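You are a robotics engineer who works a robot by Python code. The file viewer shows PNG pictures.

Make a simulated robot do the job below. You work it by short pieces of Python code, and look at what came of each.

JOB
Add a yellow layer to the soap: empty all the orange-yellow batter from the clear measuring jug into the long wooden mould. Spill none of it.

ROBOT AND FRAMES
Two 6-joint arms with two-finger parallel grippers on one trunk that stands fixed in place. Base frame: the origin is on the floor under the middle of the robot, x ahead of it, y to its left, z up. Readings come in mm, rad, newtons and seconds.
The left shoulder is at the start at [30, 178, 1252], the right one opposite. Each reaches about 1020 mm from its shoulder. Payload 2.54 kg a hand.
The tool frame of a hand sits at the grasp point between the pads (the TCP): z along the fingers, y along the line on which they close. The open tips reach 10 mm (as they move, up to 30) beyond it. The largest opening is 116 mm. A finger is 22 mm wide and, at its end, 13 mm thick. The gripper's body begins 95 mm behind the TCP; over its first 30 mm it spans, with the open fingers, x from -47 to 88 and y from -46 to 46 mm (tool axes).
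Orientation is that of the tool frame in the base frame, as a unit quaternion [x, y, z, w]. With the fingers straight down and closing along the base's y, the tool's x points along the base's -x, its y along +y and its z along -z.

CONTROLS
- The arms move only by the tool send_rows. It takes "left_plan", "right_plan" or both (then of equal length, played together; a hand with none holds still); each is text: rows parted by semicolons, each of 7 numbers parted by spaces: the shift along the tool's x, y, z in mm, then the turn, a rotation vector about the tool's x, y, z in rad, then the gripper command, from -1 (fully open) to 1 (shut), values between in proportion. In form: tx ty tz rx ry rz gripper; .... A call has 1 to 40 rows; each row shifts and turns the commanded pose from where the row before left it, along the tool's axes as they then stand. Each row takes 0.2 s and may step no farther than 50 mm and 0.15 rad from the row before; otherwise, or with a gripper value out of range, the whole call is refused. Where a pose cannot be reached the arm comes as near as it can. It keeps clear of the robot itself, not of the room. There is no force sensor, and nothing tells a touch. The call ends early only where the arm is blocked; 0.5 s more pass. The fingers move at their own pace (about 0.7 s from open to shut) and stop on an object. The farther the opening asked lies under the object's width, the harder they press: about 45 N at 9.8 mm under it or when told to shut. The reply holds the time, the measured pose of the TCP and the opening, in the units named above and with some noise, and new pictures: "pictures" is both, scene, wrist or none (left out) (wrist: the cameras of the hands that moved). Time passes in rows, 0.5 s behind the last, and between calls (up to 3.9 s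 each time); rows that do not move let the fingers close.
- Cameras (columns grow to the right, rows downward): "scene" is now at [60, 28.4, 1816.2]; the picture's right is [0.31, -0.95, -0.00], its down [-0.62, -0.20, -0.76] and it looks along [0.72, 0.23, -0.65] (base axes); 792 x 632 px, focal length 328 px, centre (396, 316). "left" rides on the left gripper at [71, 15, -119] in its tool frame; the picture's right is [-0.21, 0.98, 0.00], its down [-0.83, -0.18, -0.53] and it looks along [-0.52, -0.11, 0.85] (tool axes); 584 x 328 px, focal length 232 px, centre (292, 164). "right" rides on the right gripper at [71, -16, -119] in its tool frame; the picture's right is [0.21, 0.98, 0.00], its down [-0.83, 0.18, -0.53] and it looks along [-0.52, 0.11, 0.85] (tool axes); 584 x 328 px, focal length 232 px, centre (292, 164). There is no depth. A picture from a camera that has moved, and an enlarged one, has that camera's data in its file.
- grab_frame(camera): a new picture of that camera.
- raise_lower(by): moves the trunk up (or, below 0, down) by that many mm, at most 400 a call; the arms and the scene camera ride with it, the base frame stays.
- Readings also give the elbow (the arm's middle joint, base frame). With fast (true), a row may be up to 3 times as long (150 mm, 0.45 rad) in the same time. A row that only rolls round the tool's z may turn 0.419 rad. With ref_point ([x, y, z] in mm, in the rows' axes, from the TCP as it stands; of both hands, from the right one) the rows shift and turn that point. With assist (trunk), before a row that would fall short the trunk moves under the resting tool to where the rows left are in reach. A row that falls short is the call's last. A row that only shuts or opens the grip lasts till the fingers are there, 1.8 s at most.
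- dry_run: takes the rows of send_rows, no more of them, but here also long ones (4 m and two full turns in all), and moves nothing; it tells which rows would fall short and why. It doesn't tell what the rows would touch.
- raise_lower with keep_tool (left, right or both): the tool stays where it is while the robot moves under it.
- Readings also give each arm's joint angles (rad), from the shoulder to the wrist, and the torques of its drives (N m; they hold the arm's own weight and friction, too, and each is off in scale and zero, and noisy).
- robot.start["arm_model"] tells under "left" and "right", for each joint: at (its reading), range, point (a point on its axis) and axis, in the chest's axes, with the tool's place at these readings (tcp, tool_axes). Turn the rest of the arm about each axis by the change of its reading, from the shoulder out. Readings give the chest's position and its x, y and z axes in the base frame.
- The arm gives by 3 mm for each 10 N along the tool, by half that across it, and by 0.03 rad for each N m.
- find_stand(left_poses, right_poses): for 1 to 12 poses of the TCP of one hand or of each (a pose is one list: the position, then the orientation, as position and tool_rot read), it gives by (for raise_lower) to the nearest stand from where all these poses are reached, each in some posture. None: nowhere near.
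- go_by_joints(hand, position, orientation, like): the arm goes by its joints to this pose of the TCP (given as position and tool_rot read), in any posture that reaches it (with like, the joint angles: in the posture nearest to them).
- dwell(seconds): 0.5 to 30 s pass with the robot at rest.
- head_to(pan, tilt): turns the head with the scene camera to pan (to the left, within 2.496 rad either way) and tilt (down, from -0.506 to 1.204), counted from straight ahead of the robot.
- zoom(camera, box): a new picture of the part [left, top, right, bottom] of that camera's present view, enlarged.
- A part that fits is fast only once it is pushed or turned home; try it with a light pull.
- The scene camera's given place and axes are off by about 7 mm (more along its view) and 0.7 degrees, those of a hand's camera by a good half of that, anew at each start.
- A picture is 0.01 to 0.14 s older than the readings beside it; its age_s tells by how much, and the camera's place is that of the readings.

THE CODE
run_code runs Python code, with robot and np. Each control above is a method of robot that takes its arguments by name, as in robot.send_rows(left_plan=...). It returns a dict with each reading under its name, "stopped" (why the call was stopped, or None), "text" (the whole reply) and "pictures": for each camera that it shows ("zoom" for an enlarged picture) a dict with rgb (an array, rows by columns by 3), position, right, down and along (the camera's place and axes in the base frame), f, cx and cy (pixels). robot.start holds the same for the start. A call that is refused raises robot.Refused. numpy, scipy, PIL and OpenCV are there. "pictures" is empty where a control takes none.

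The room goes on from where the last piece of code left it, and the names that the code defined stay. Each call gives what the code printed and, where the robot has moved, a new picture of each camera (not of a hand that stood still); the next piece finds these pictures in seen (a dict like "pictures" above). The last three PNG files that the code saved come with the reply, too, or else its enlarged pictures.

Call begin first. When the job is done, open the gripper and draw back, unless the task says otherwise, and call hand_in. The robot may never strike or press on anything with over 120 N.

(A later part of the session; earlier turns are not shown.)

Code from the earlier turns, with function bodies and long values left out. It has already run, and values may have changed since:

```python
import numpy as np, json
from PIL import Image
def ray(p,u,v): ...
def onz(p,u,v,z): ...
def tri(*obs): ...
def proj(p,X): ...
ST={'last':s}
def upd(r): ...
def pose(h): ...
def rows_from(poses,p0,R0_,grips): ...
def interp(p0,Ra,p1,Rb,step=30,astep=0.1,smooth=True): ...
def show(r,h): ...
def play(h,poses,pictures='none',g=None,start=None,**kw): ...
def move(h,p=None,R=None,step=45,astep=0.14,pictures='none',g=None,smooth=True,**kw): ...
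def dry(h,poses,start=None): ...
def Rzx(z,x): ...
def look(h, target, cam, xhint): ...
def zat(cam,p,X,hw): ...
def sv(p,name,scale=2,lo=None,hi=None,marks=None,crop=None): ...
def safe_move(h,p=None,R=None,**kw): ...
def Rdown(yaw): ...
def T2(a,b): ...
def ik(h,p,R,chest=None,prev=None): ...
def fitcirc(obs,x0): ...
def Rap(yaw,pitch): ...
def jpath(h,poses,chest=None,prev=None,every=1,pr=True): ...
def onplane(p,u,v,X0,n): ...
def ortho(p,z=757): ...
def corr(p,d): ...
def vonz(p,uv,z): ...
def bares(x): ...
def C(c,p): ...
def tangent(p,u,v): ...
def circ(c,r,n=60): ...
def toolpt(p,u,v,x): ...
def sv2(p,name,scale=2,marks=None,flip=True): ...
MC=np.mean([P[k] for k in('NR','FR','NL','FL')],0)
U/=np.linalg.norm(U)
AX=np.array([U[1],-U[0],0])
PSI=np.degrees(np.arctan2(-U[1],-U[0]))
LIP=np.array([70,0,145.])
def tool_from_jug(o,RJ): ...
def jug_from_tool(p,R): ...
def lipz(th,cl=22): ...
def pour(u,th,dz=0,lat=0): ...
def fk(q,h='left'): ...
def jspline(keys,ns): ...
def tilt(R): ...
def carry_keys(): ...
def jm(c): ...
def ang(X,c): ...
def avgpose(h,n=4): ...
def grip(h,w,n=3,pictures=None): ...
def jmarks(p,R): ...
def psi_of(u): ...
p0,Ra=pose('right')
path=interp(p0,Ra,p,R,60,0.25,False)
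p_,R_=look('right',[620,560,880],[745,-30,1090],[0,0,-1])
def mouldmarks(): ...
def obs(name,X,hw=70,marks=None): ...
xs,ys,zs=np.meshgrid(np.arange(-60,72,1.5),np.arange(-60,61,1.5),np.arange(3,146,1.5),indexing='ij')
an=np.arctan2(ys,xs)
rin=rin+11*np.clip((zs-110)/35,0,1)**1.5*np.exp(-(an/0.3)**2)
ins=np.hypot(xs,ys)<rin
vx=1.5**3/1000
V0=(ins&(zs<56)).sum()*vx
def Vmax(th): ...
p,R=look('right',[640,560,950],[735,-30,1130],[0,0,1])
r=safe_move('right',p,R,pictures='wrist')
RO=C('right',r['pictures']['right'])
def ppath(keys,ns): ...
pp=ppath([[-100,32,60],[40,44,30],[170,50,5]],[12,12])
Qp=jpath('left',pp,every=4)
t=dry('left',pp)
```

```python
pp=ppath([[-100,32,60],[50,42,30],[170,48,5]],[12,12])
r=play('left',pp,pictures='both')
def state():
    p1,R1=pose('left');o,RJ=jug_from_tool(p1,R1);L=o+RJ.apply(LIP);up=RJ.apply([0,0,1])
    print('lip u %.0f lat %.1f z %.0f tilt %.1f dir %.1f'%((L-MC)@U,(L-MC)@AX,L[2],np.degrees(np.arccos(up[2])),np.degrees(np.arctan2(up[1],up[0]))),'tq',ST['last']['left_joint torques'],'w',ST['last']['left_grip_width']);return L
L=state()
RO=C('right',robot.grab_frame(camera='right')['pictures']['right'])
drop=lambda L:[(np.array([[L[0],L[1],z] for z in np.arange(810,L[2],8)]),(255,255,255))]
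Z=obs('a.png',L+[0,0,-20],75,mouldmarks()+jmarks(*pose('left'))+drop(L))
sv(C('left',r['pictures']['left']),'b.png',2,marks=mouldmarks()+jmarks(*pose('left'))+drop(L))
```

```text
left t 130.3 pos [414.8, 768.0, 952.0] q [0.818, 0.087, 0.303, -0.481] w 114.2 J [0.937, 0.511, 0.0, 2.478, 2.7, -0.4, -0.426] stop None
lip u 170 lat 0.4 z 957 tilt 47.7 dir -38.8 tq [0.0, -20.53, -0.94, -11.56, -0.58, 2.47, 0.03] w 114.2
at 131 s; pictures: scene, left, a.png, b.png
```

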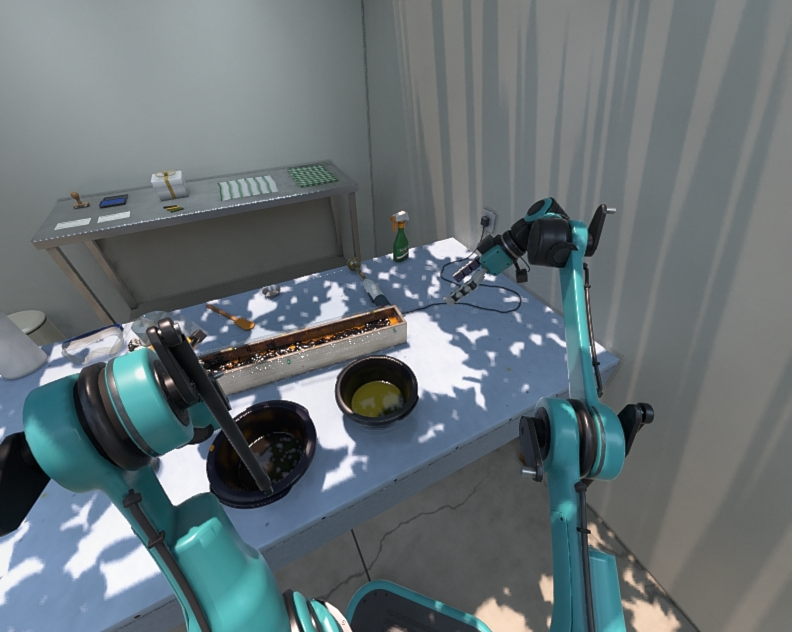

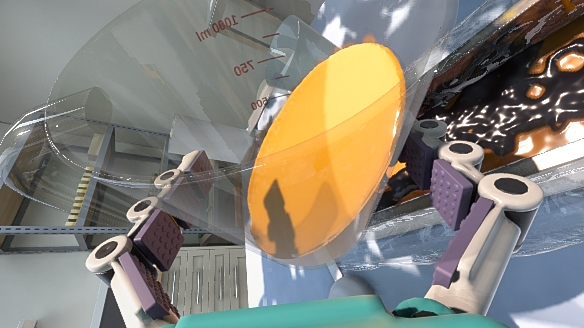

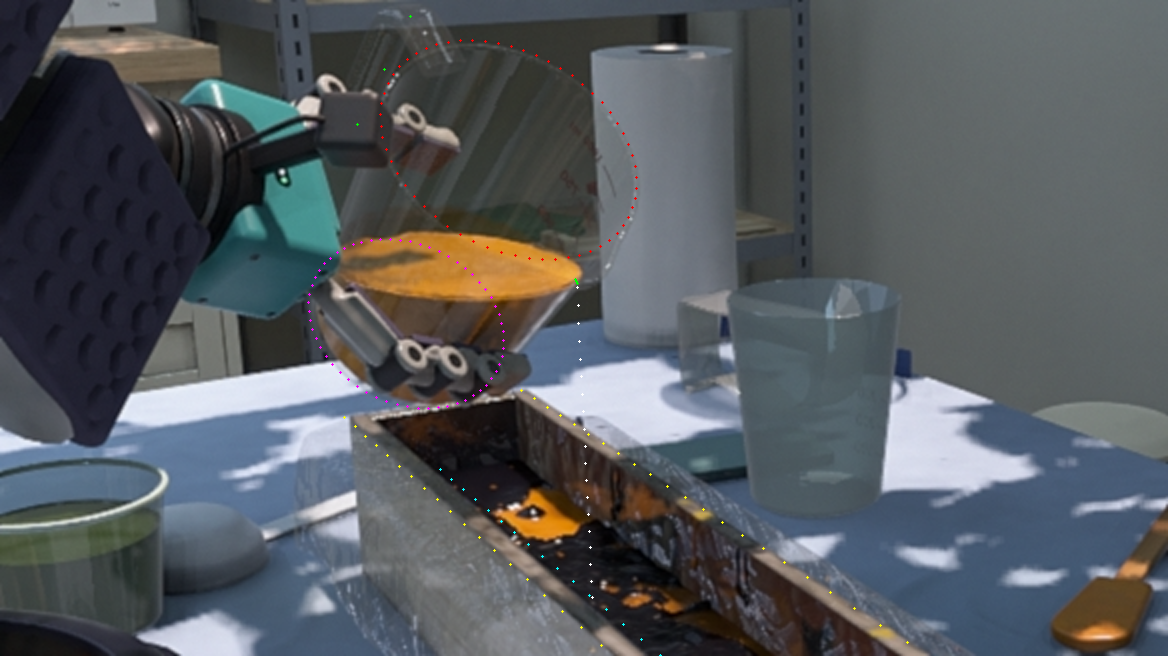

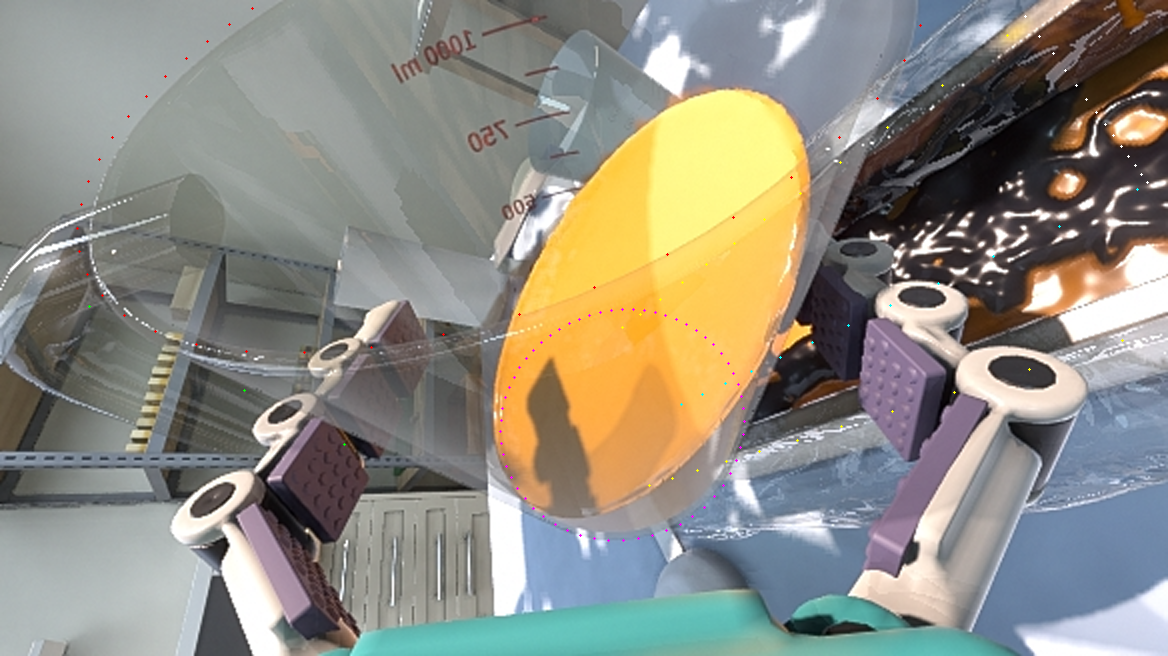

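```python
def latoff(u): return np.interp(u,[-50,250],[-4,-11])
def ppath(keys,ns):
    Kk=jspline(keys,ns);return [pour(k[0],k[1],k[2],latoff(k[0])) for k in Kk]
CUR=[170,48,5]
def pourto(keys,ns,look_=True,hw=75):
    global CUR,RO,LAST
    pp=ppath([CUR]+keys,ns)
    Qp=jpath('left',pp,pr=False)
    assert Qp[:,4].max()<2.76 and len(Qp)==len(pp),Qp[:,4].max()
    r=play('left',pp,pictures='wrist');CUR=list(keys[-1]);L=state();LAST=r
    if look_:
        Z=obs('a.png',L+[0,0,-40],hw);Image.fromarray(r['pictures']['left']['rgb']).resize((1168,656),Image.BICUBIC).save('b.png')
    return r
r=pourto([[200,58,0]],[10])
```

```text
left t 135.1 pos [385.2, 780.7, 943.0] q [0.81, 0.051, 0.238, -0.534] w 114.2 J [0.955, 0.548, 0.0, 2.539, 2.48, -0.407, -0.386] stop None
lip u 201 lat -10.4 z 929 tilt 58.0 dir -36.4 tq [-0.53, -20.57, -0.88, -10.79, -0.87, 2.0, 0.06] w 114.2
at 136 s; pictures: scene, left, a.png, b.png
```

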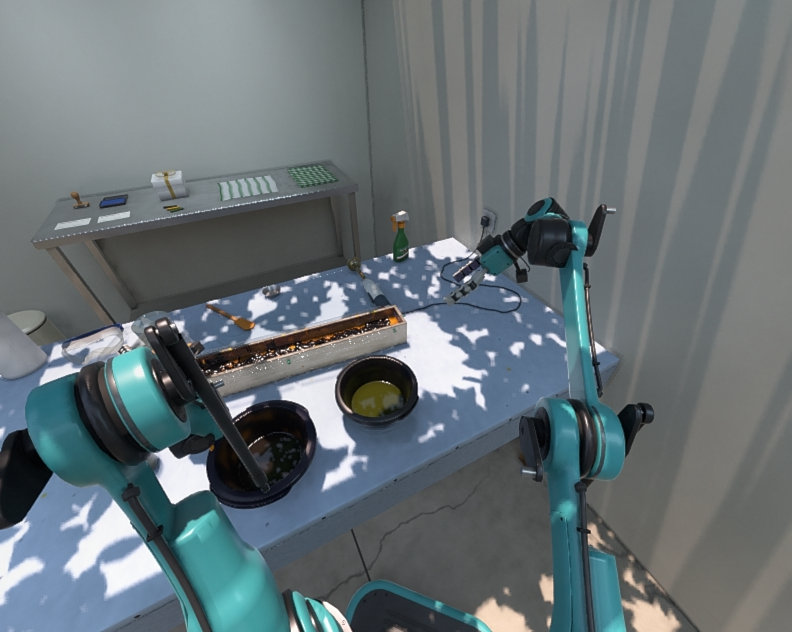

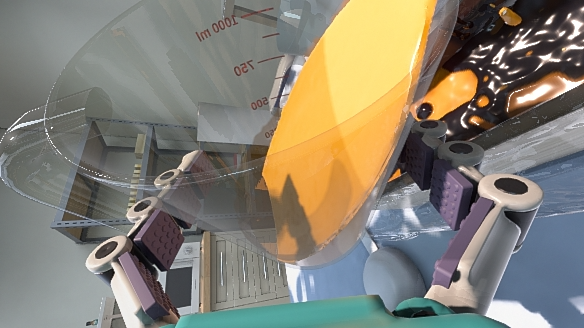

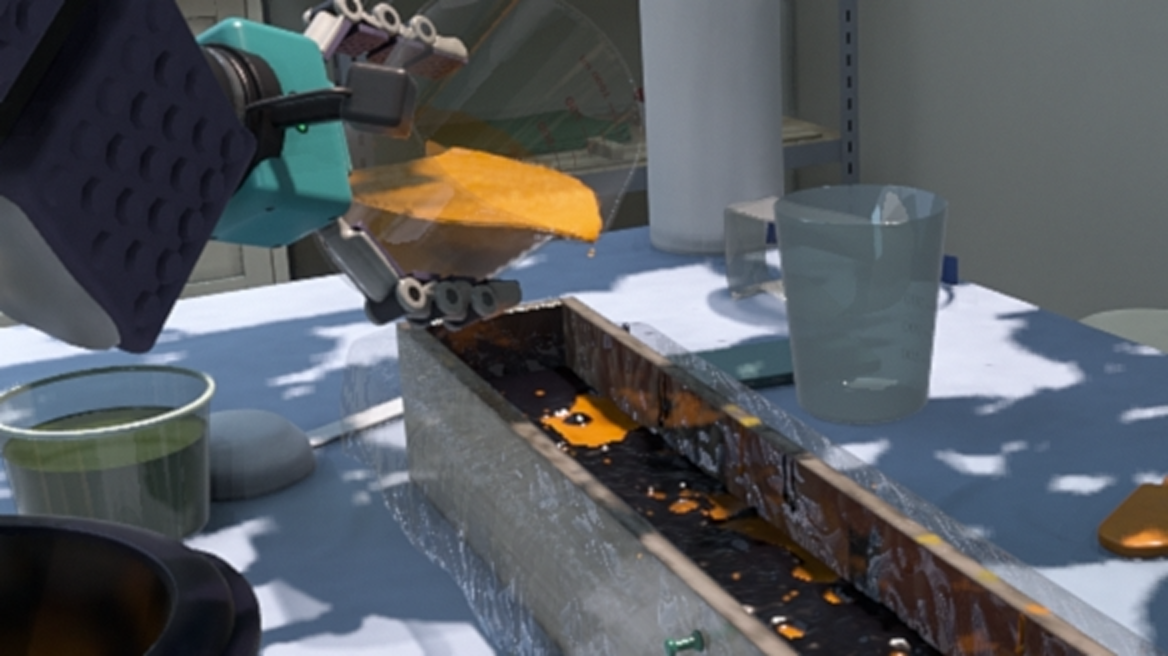

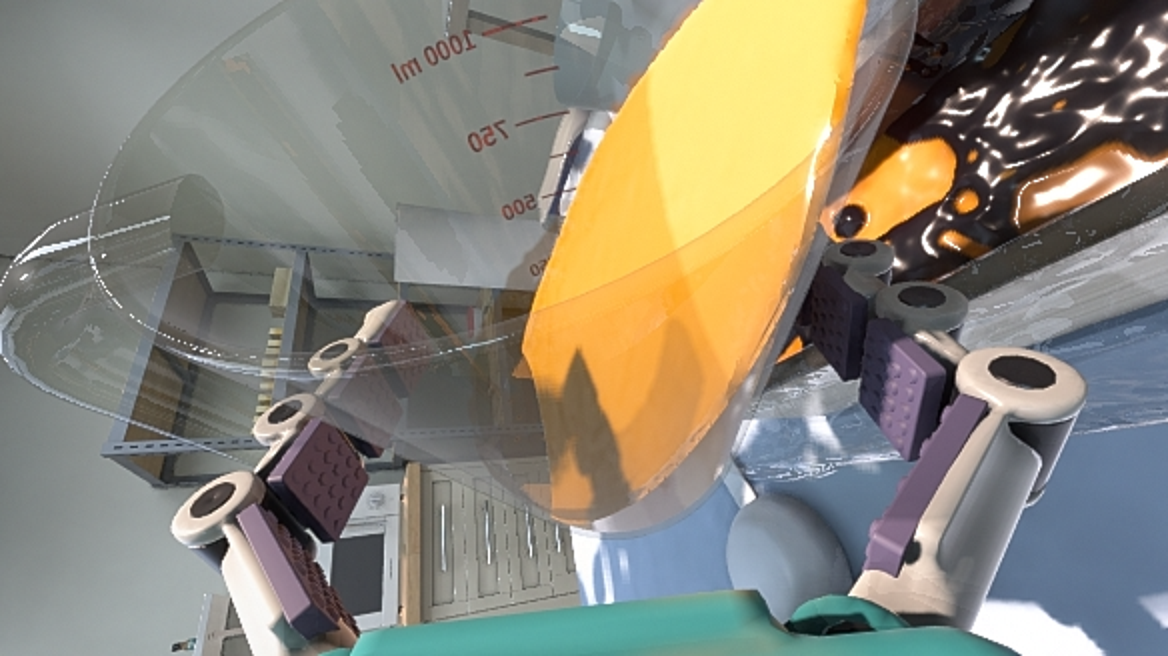

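```python
r=pourto([[205,62.5,0]],[6])
```

```text
left t 141.4 pos [383.2, 783.9, 940.4] q [0.804, 0.031, 0.214, -0.554] w 114.2 J [0.946, 0.569, 0.0, 2.56, 2.375, -0.415, -0.351] stop None
lip u 206 lat -9.8 z 919 tilt 62.3 dir -36.3 tq [-0.44, -20.79, -0.93, -10.53, -0.98, 1.8, 0.07] w 114.2
at 142 s; pictures: scene, left, a.png, b.png
```

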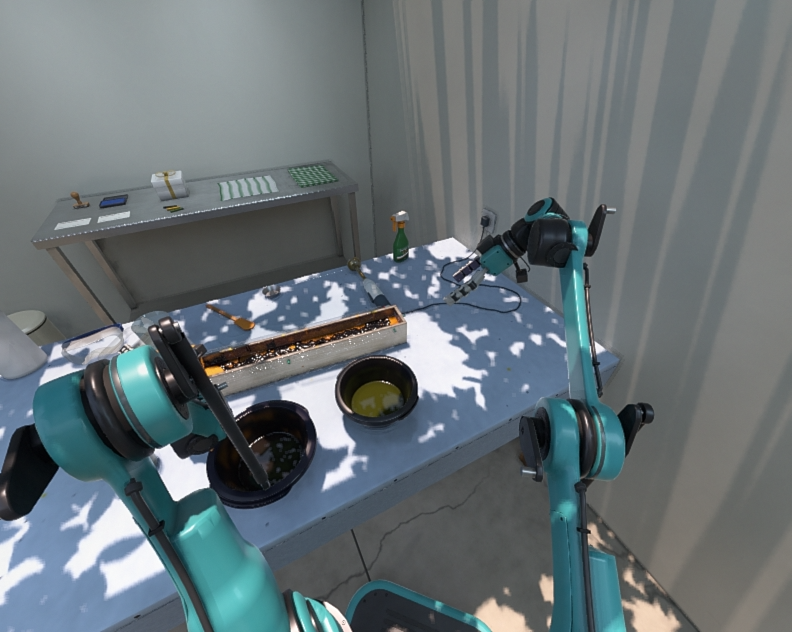

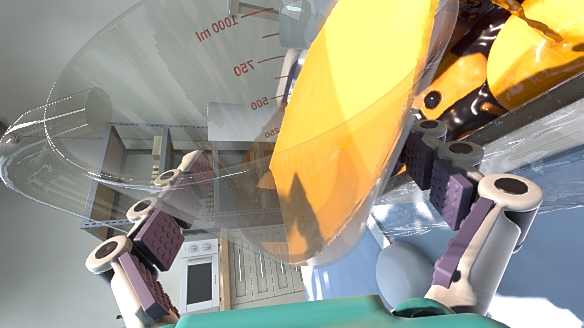

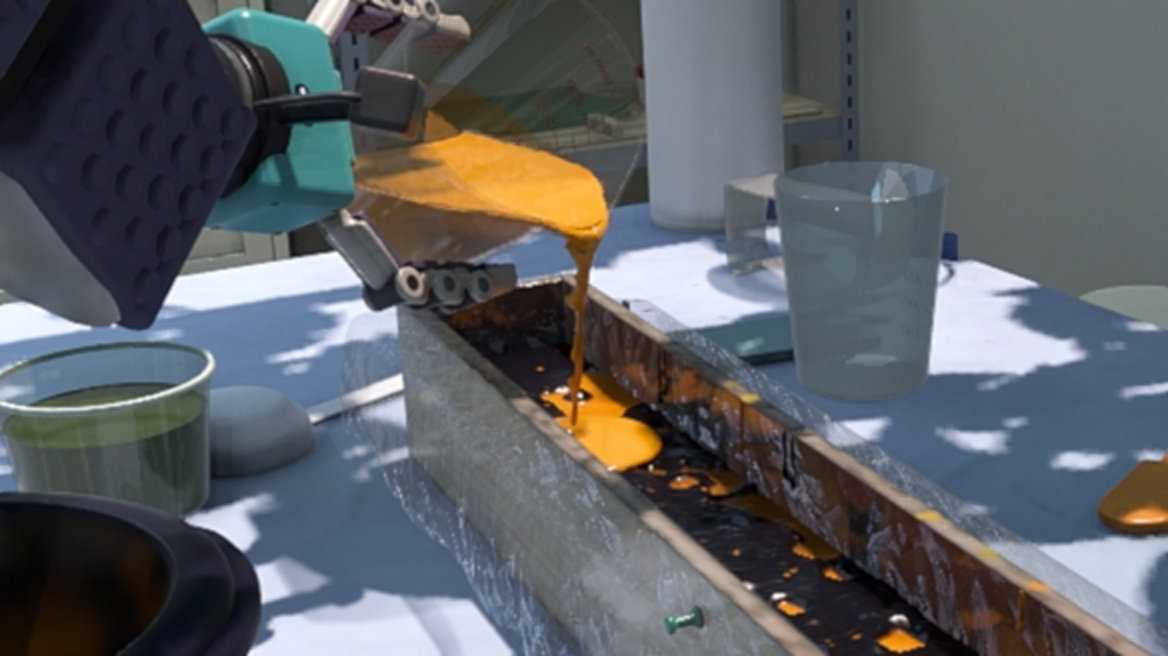

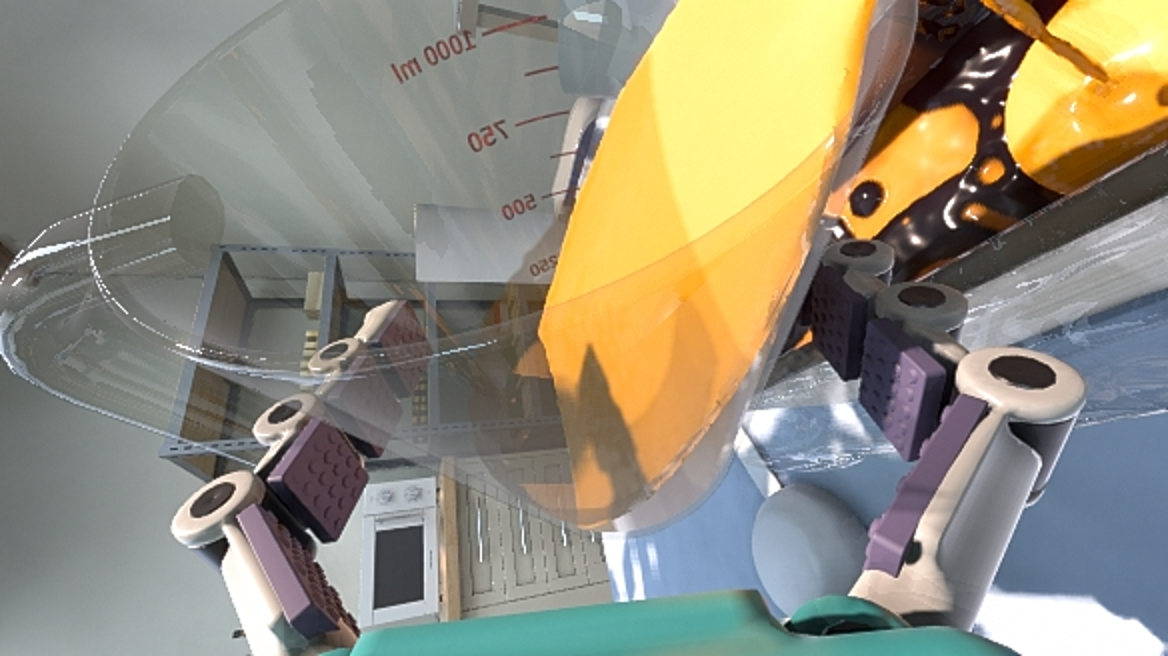

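```python
Lp=C('left',LAST['pictures']['left']);X=onz(Lp,1105/2,80/2,818);print('landing u,lat',(X-MC)@U,(X-MC)@AX)
def psi_of(u): return PSI+np.interp(u,[-50,250,330],[0,16,24])
def latoff(u): return np.interp(u,[-50,250],[-4,-7])
for k in ([260,63,0],[315,63,0]): print(ik('left',*pour(*k),prev=np.array(ST['last']['left_joint angles'])))
r=pourto([[312,63,0]],[9])
```

```text
landing u,lat 223.92494752416778 -3.6966501601825237
[ 1.015  0.619  0.     2.531  2.387 -0.409 -0.377]
[ 1.076  0.646  0.     2.501  2.331 -0.434 -0.316]
left t 148.3 pos [308.6, 852.3, 942.7] q [0.797, 0.088, 0.166, -0.574] w 114.2 J [1.08, 0.621, 0.0, 2.506, 2.321, -0.426, -0.309] stop None
lip u 311 lat -7.9 z 919 tilt 63.3 dir -27.6 tq [-0.48, -22.82, -0.9, -11.42, -0.96, 1.67, 0.04] w 114.2
at 149 s; pictures: scene, left, a.png, b.png
```

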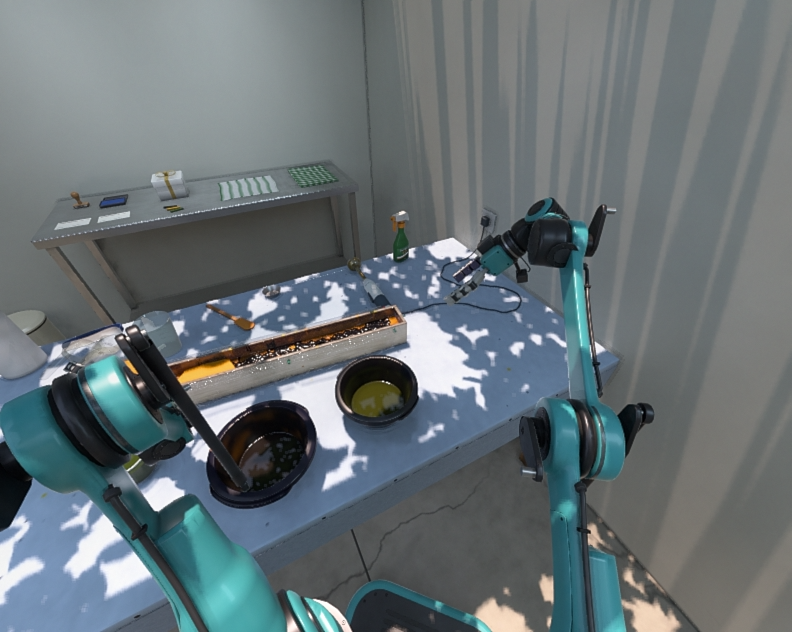

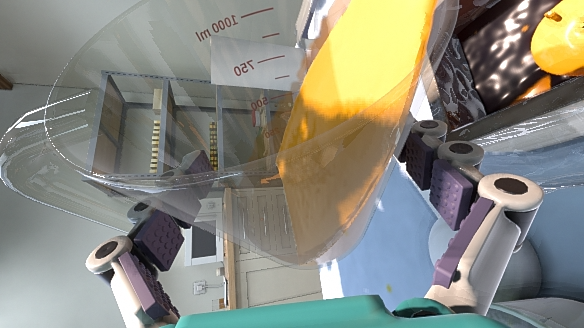

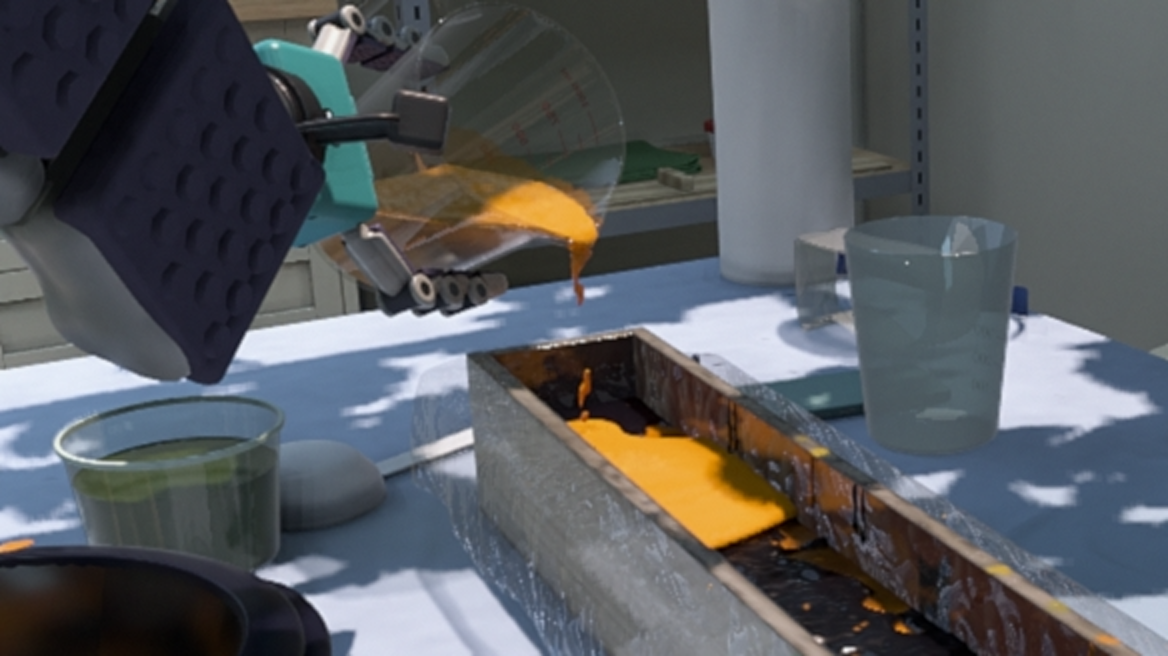

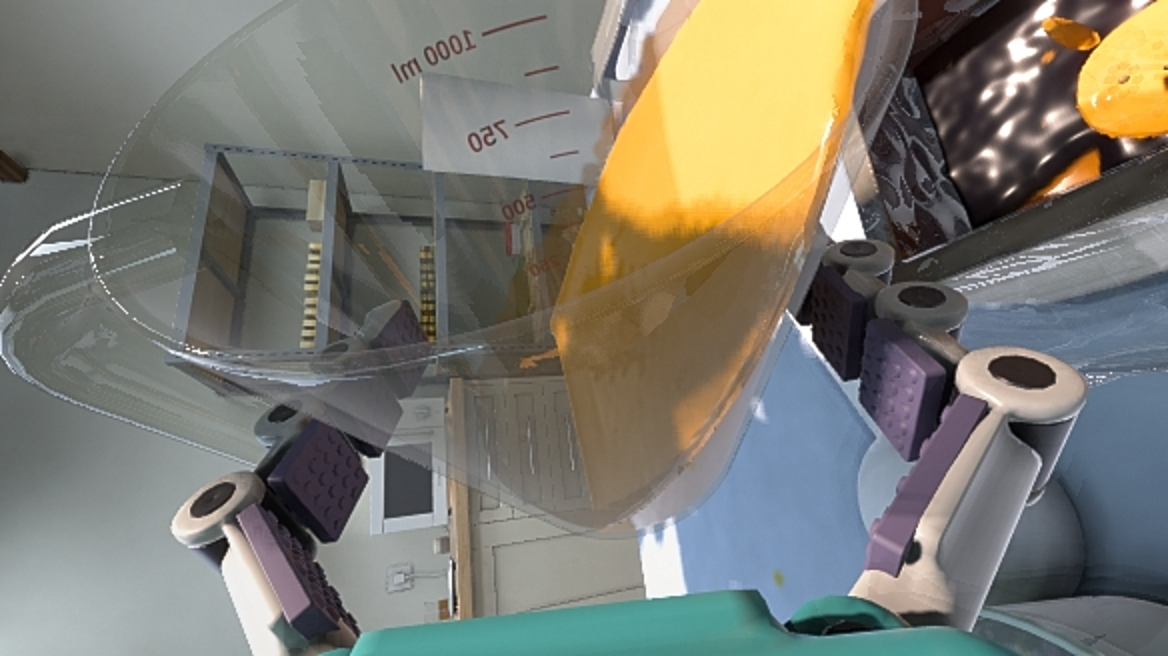

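```python
xi,zi=xs[ins],zs[ins]
def head(V,th):
    t=np.radians(th);hh=-(xi-68)*np.sin(t)+(zi-145)*np.cos(t);k=int(V/vx);return np.partition(hh,k)[k]
print([round(head(*a),1) for a in((415,58),(375,62.5),(280,63))])
sched=[]
for V in (262,230,195,160,125,90,60):
    th=next((t for t in np.arange(62,100,0.5) if head(V,t)>12.3),100);sched.append((V,th))
print(sched)
p0,Ra=pose('right');r=move('right',p0+[-5,-45,5],Ra,pictures='wrist');RO=C('right',r['pictures']['right'])
keys=[[95,sched[0][1]-1,0],[40,sched[1][1],0],[-20,sched[2][1],0],[-85,sched[3][1],0]]
r=pourto(keys,[11,9,10,10],hw=90)
```

```text
[np.float64(7.2), np.float64(11.8), np.float64(5.7)]
[(262, np.float64(68.5)), (230, np.float64(70.0)), (195, np.float64(71.5)), (160, np.float64(74.0)), (125, np.float64(76.0)), (90, np.float64(78.5)), (60, np.float64(80.5))]
right t 154.8 pos [709.3, 52.6, 1091.4] q [-0.643, 0.679, 0.296, 0.196] w 115.8 J [-0.098, 0.967, 0.0, 1.306, 0.726, 1.618, -1.403] stop None
left t 163.3 pos [595.5, 578.4, 943.0] q [0.774, -0.117, 0.22, -0.582] w 114.2 J [0.407, 0.632, 0.0, 2.576, 1.932, -0.686, -0.07] stop None
lip u -84 lat -3.2 z 901 tilt 73.9 dir -49.8 tq [-0.39, -21.4, -0.95, -10.08, -1.74, 0.59, 0.08] w 114.2
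at 164 s; pictures: scene, right, left, a.png, b.png
```

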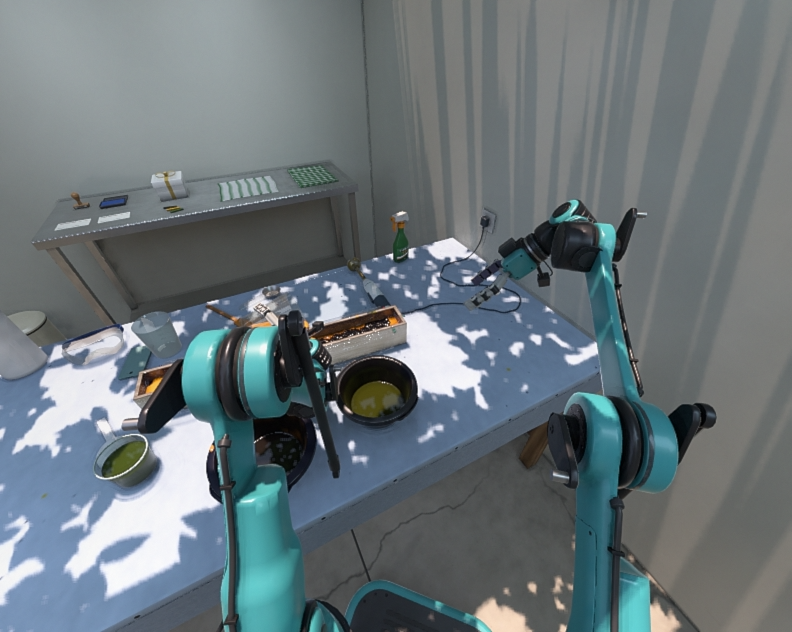

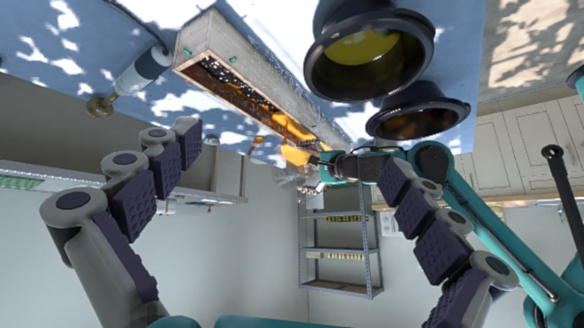

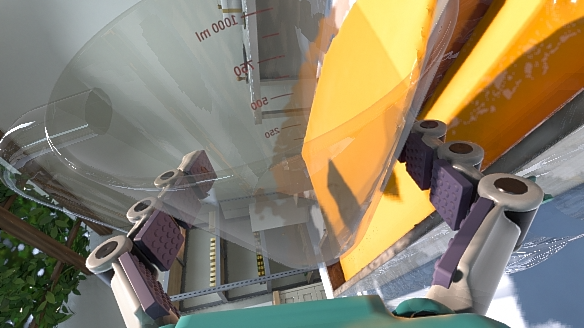

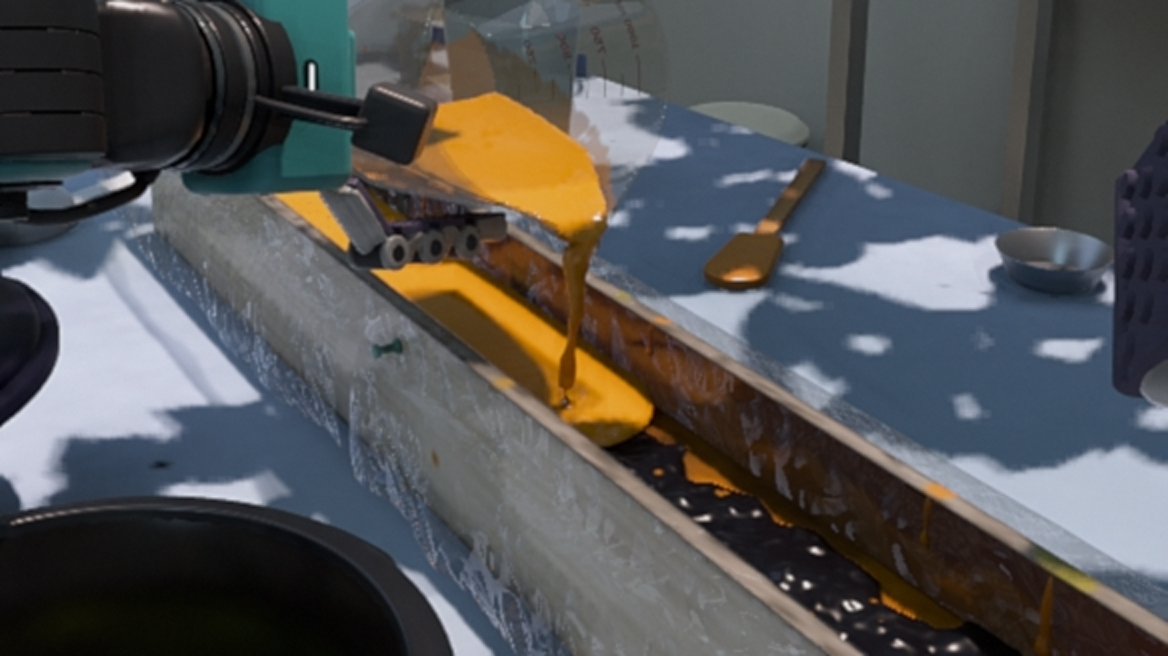

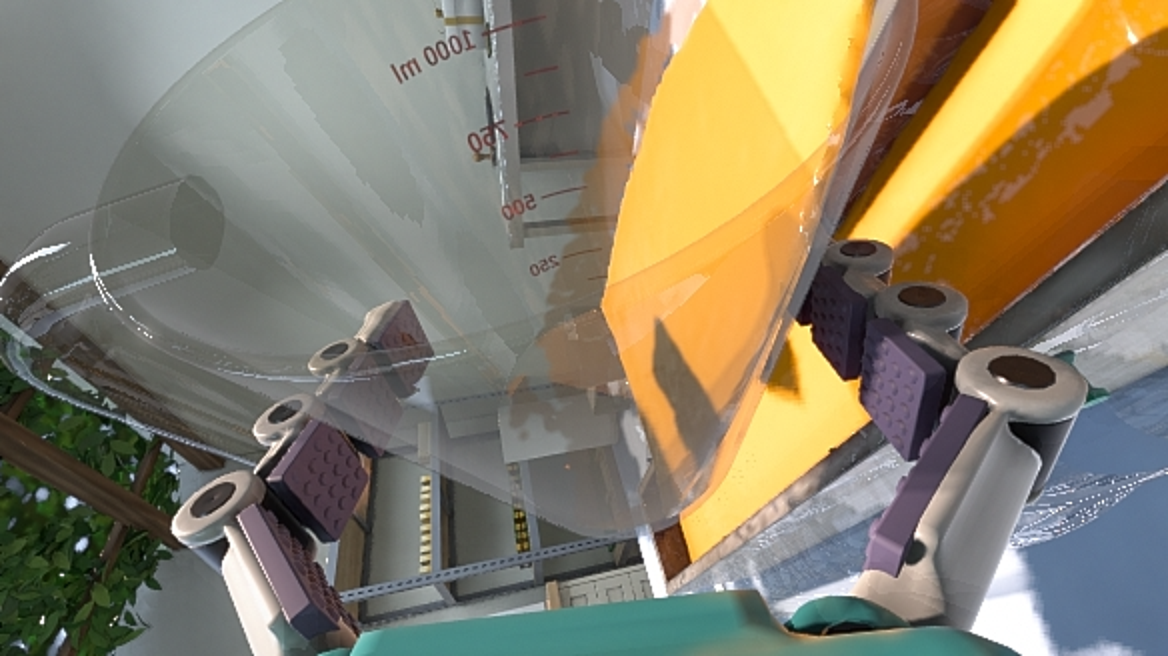

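```python
keys=[[-185,77.5,0],[-250,81,0],[-305,86,0]]
pp=ppath([CUR]+keys,[7,10,10]);print(dry('left',pp))
r=pourto(keys,[7,10,10],hw=120)
```

```text
every row is in reach
left t 174.0 pos [744.7, 401.0, 944.6] q [0.738, -0.179, 0.155, -0.632] w 114.2 J [0.012, 0.874, 0.0, 2.37, 1.742, -1.084, -0.072] stop None
lip u -305 lat -4.2 z 883 tilt 86.4 dir -50.1 tq [-0.59, -26.06, -0.9, -10.96, -2.27, 0.11, 0.09] w 114.2
at 175 s; pictures: scene, left, a.png, b.png
```

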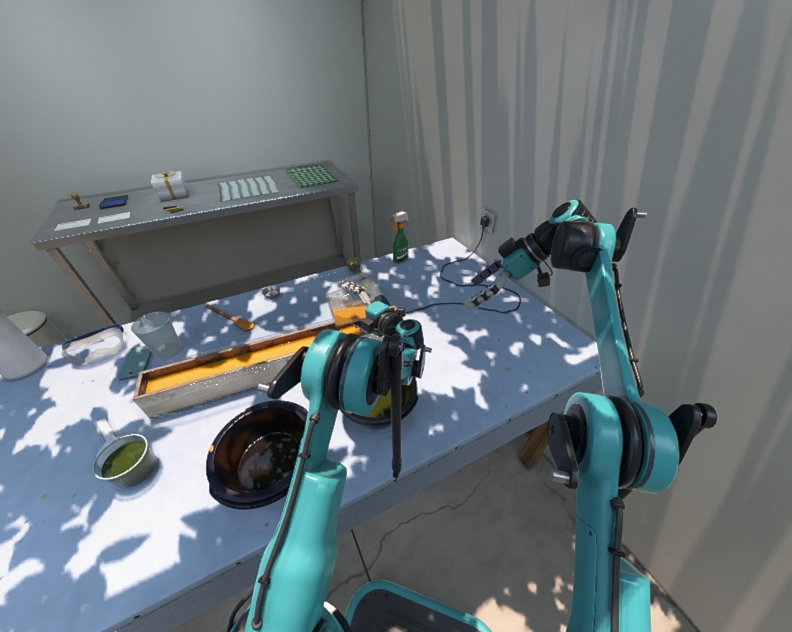

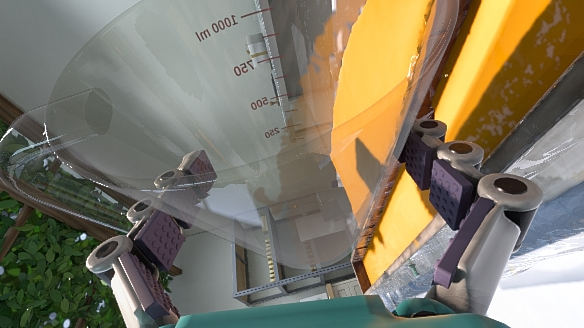

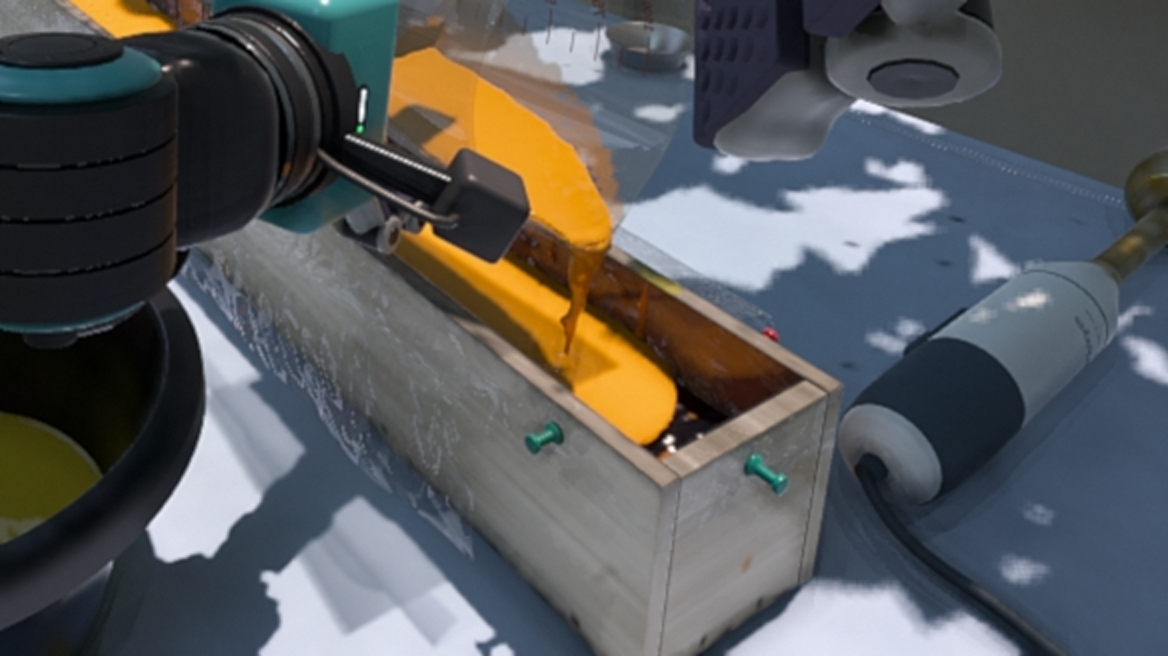

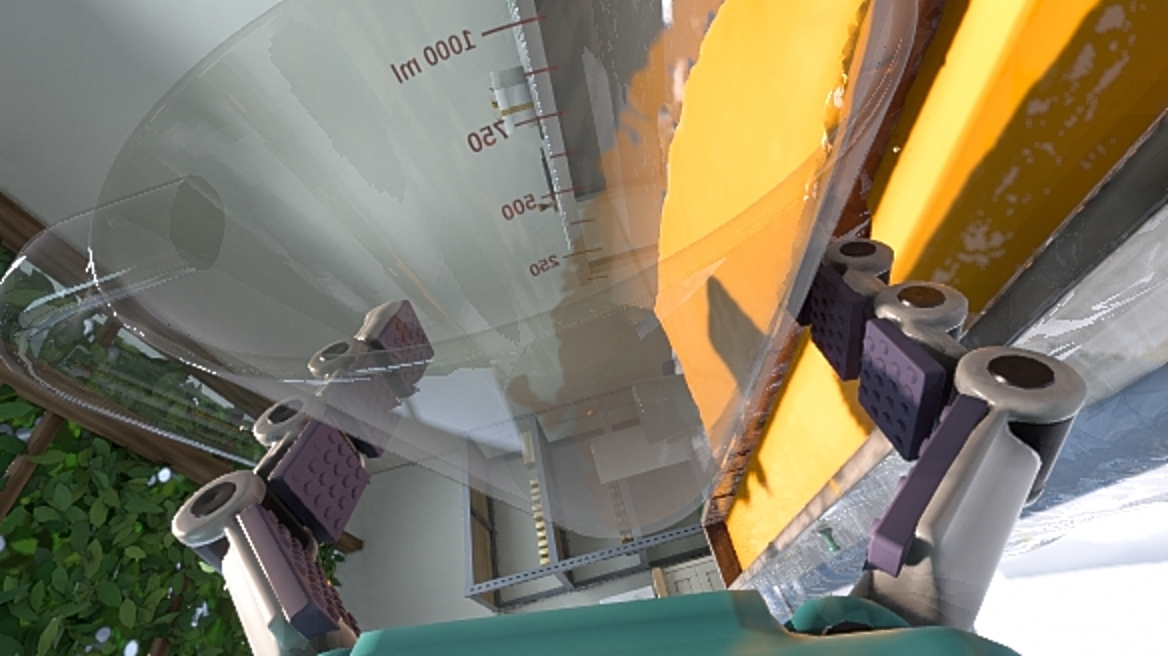

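```python
r=pourto([[-305,100,2]],[12],look_=False)
r=upd(robot.dwell(seconds=3))
r=pourto([[-260,112,2]],[12],look_=False)
r=upd(robot.dwell(seconds=6))
L=state();Z=obs('a.png',L+[0,0,10],120)
Image.fromarray(robot.grab_frame(camera='left')['pictures']['left']['rgb']).resize((1168,656),Image.BICUBIC).save('b.png')
```

```text
left t 181.5 pos [757.5, 386.6, 960.7] q [0.688, -0.238, 0.085, -0.681] w 114.2 J [-0.019, 0.923, 0.0, 2.347, 1.632, -1.134, -0.23] stop None
lip u -307 lat -3.5 z 881 tilt 99.6 dir -50.2 tq [-0.57, -26.61, -0.87, -11.01, -2.21, -0.01, 0.06] w 114.2
left t 187.7 pos [736.1, 408.7, 972.0] q [-0.632, 0.291, -0.014, 0.718] w 114.2 J [0.016, 0.904, 0.0, 2.41, 1.534, -1.107, -0.391] stop None
lip u -258 lat -5.4 z 879 tilt 112.3 dir -50.0 tq [0.21, -25.89, -0.94, -10.42, -2.17, 0.05, 0.01] w 114.2
lip u -258 lat -5.3 z 879 tilt 112.3 dir -50.0 tq [-0.14, -26.26, -0.84, -10.56, -2.08, -0.01, 0.06] w 114.2
at 195 s; pictures: scene, left, a.png, b.png
```

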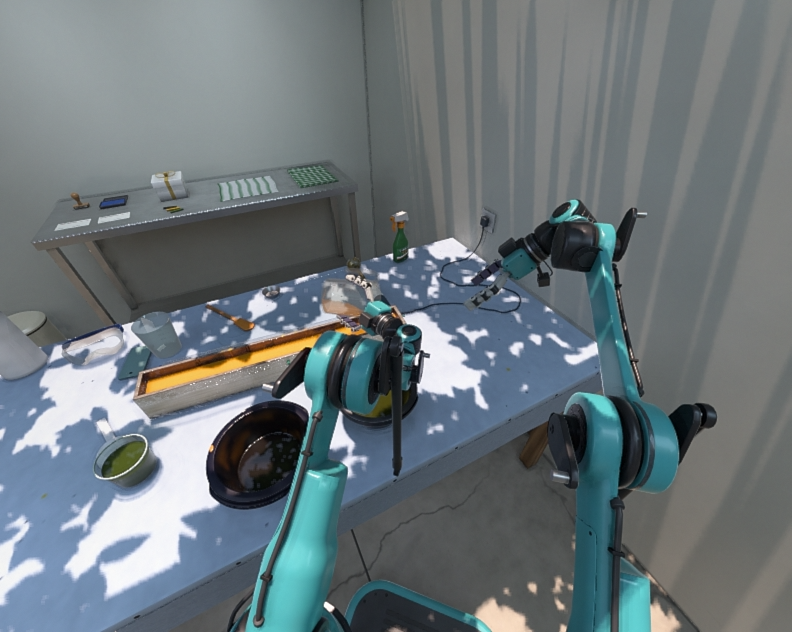

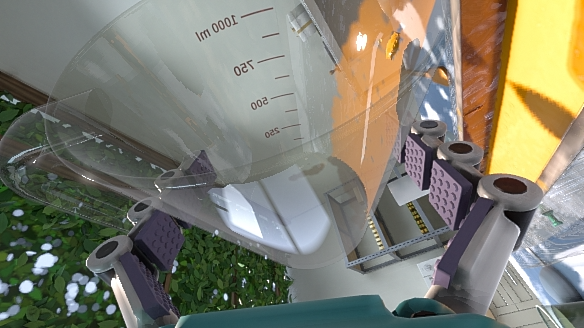

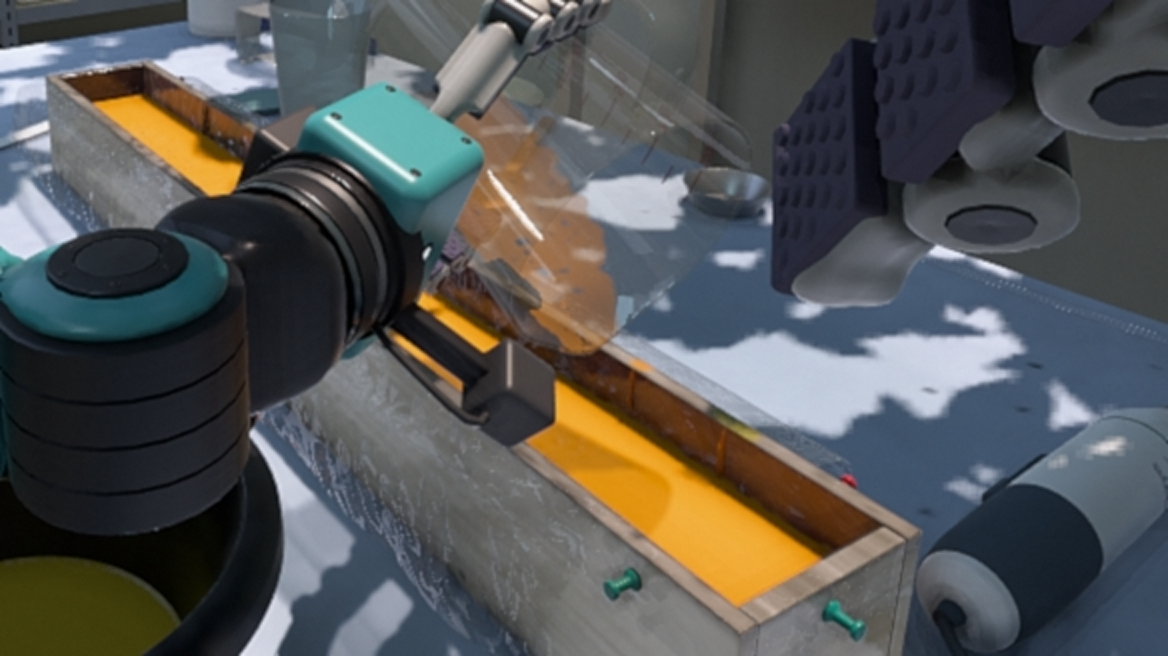

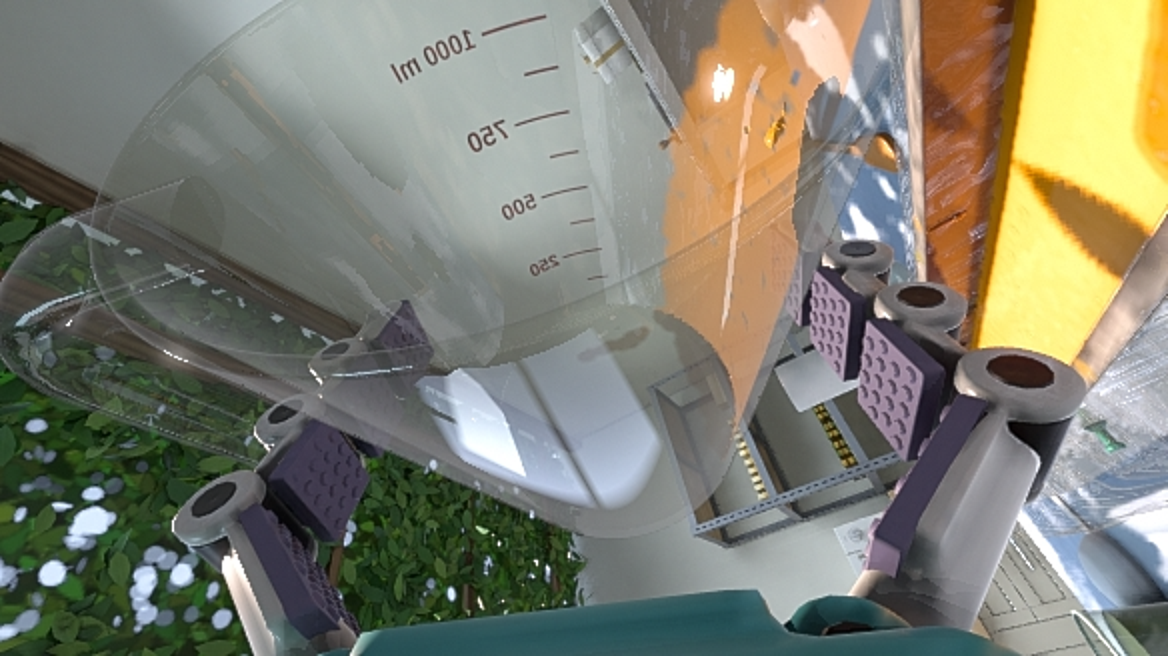

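```python
r=pourto([[-220,122,2]],[10],look_=False)
r=upd(robot.dwell(seconds=25))
L=state();Z=obs('a.png',L+[0,0,20],100)
Image.fromarray(robot.grab_frame(camera='left')['pictures']['left']['rgb']).resize((1168,656),Image.BICUBIC).save('b.png')
```

```text
left t 200.9 pos [725.0, 425.0, 978.8] q [-0.585, 0.33, 0.038, 0.74] w 114.2 J [0.049, 0.901, 0.0, 2.459, 1.457, -1.065, -0.504] stop None
lip u -222 lat -3.5 z 879 tilt 121.8 dir -50.1 tq [0.28, -25.33, -0.87, -10.05, -2.09, -0.03, 0.01] w 114.2
lip u -222 lat -3.4 z 879 tilt 121.8 dir -50.1 tq [-0.09, -25.8, -0.86, -10.25, -2.01, -0.12, 0.05] w 114.2
at 226 s; pictures: scene, left, a.png, b.png
```

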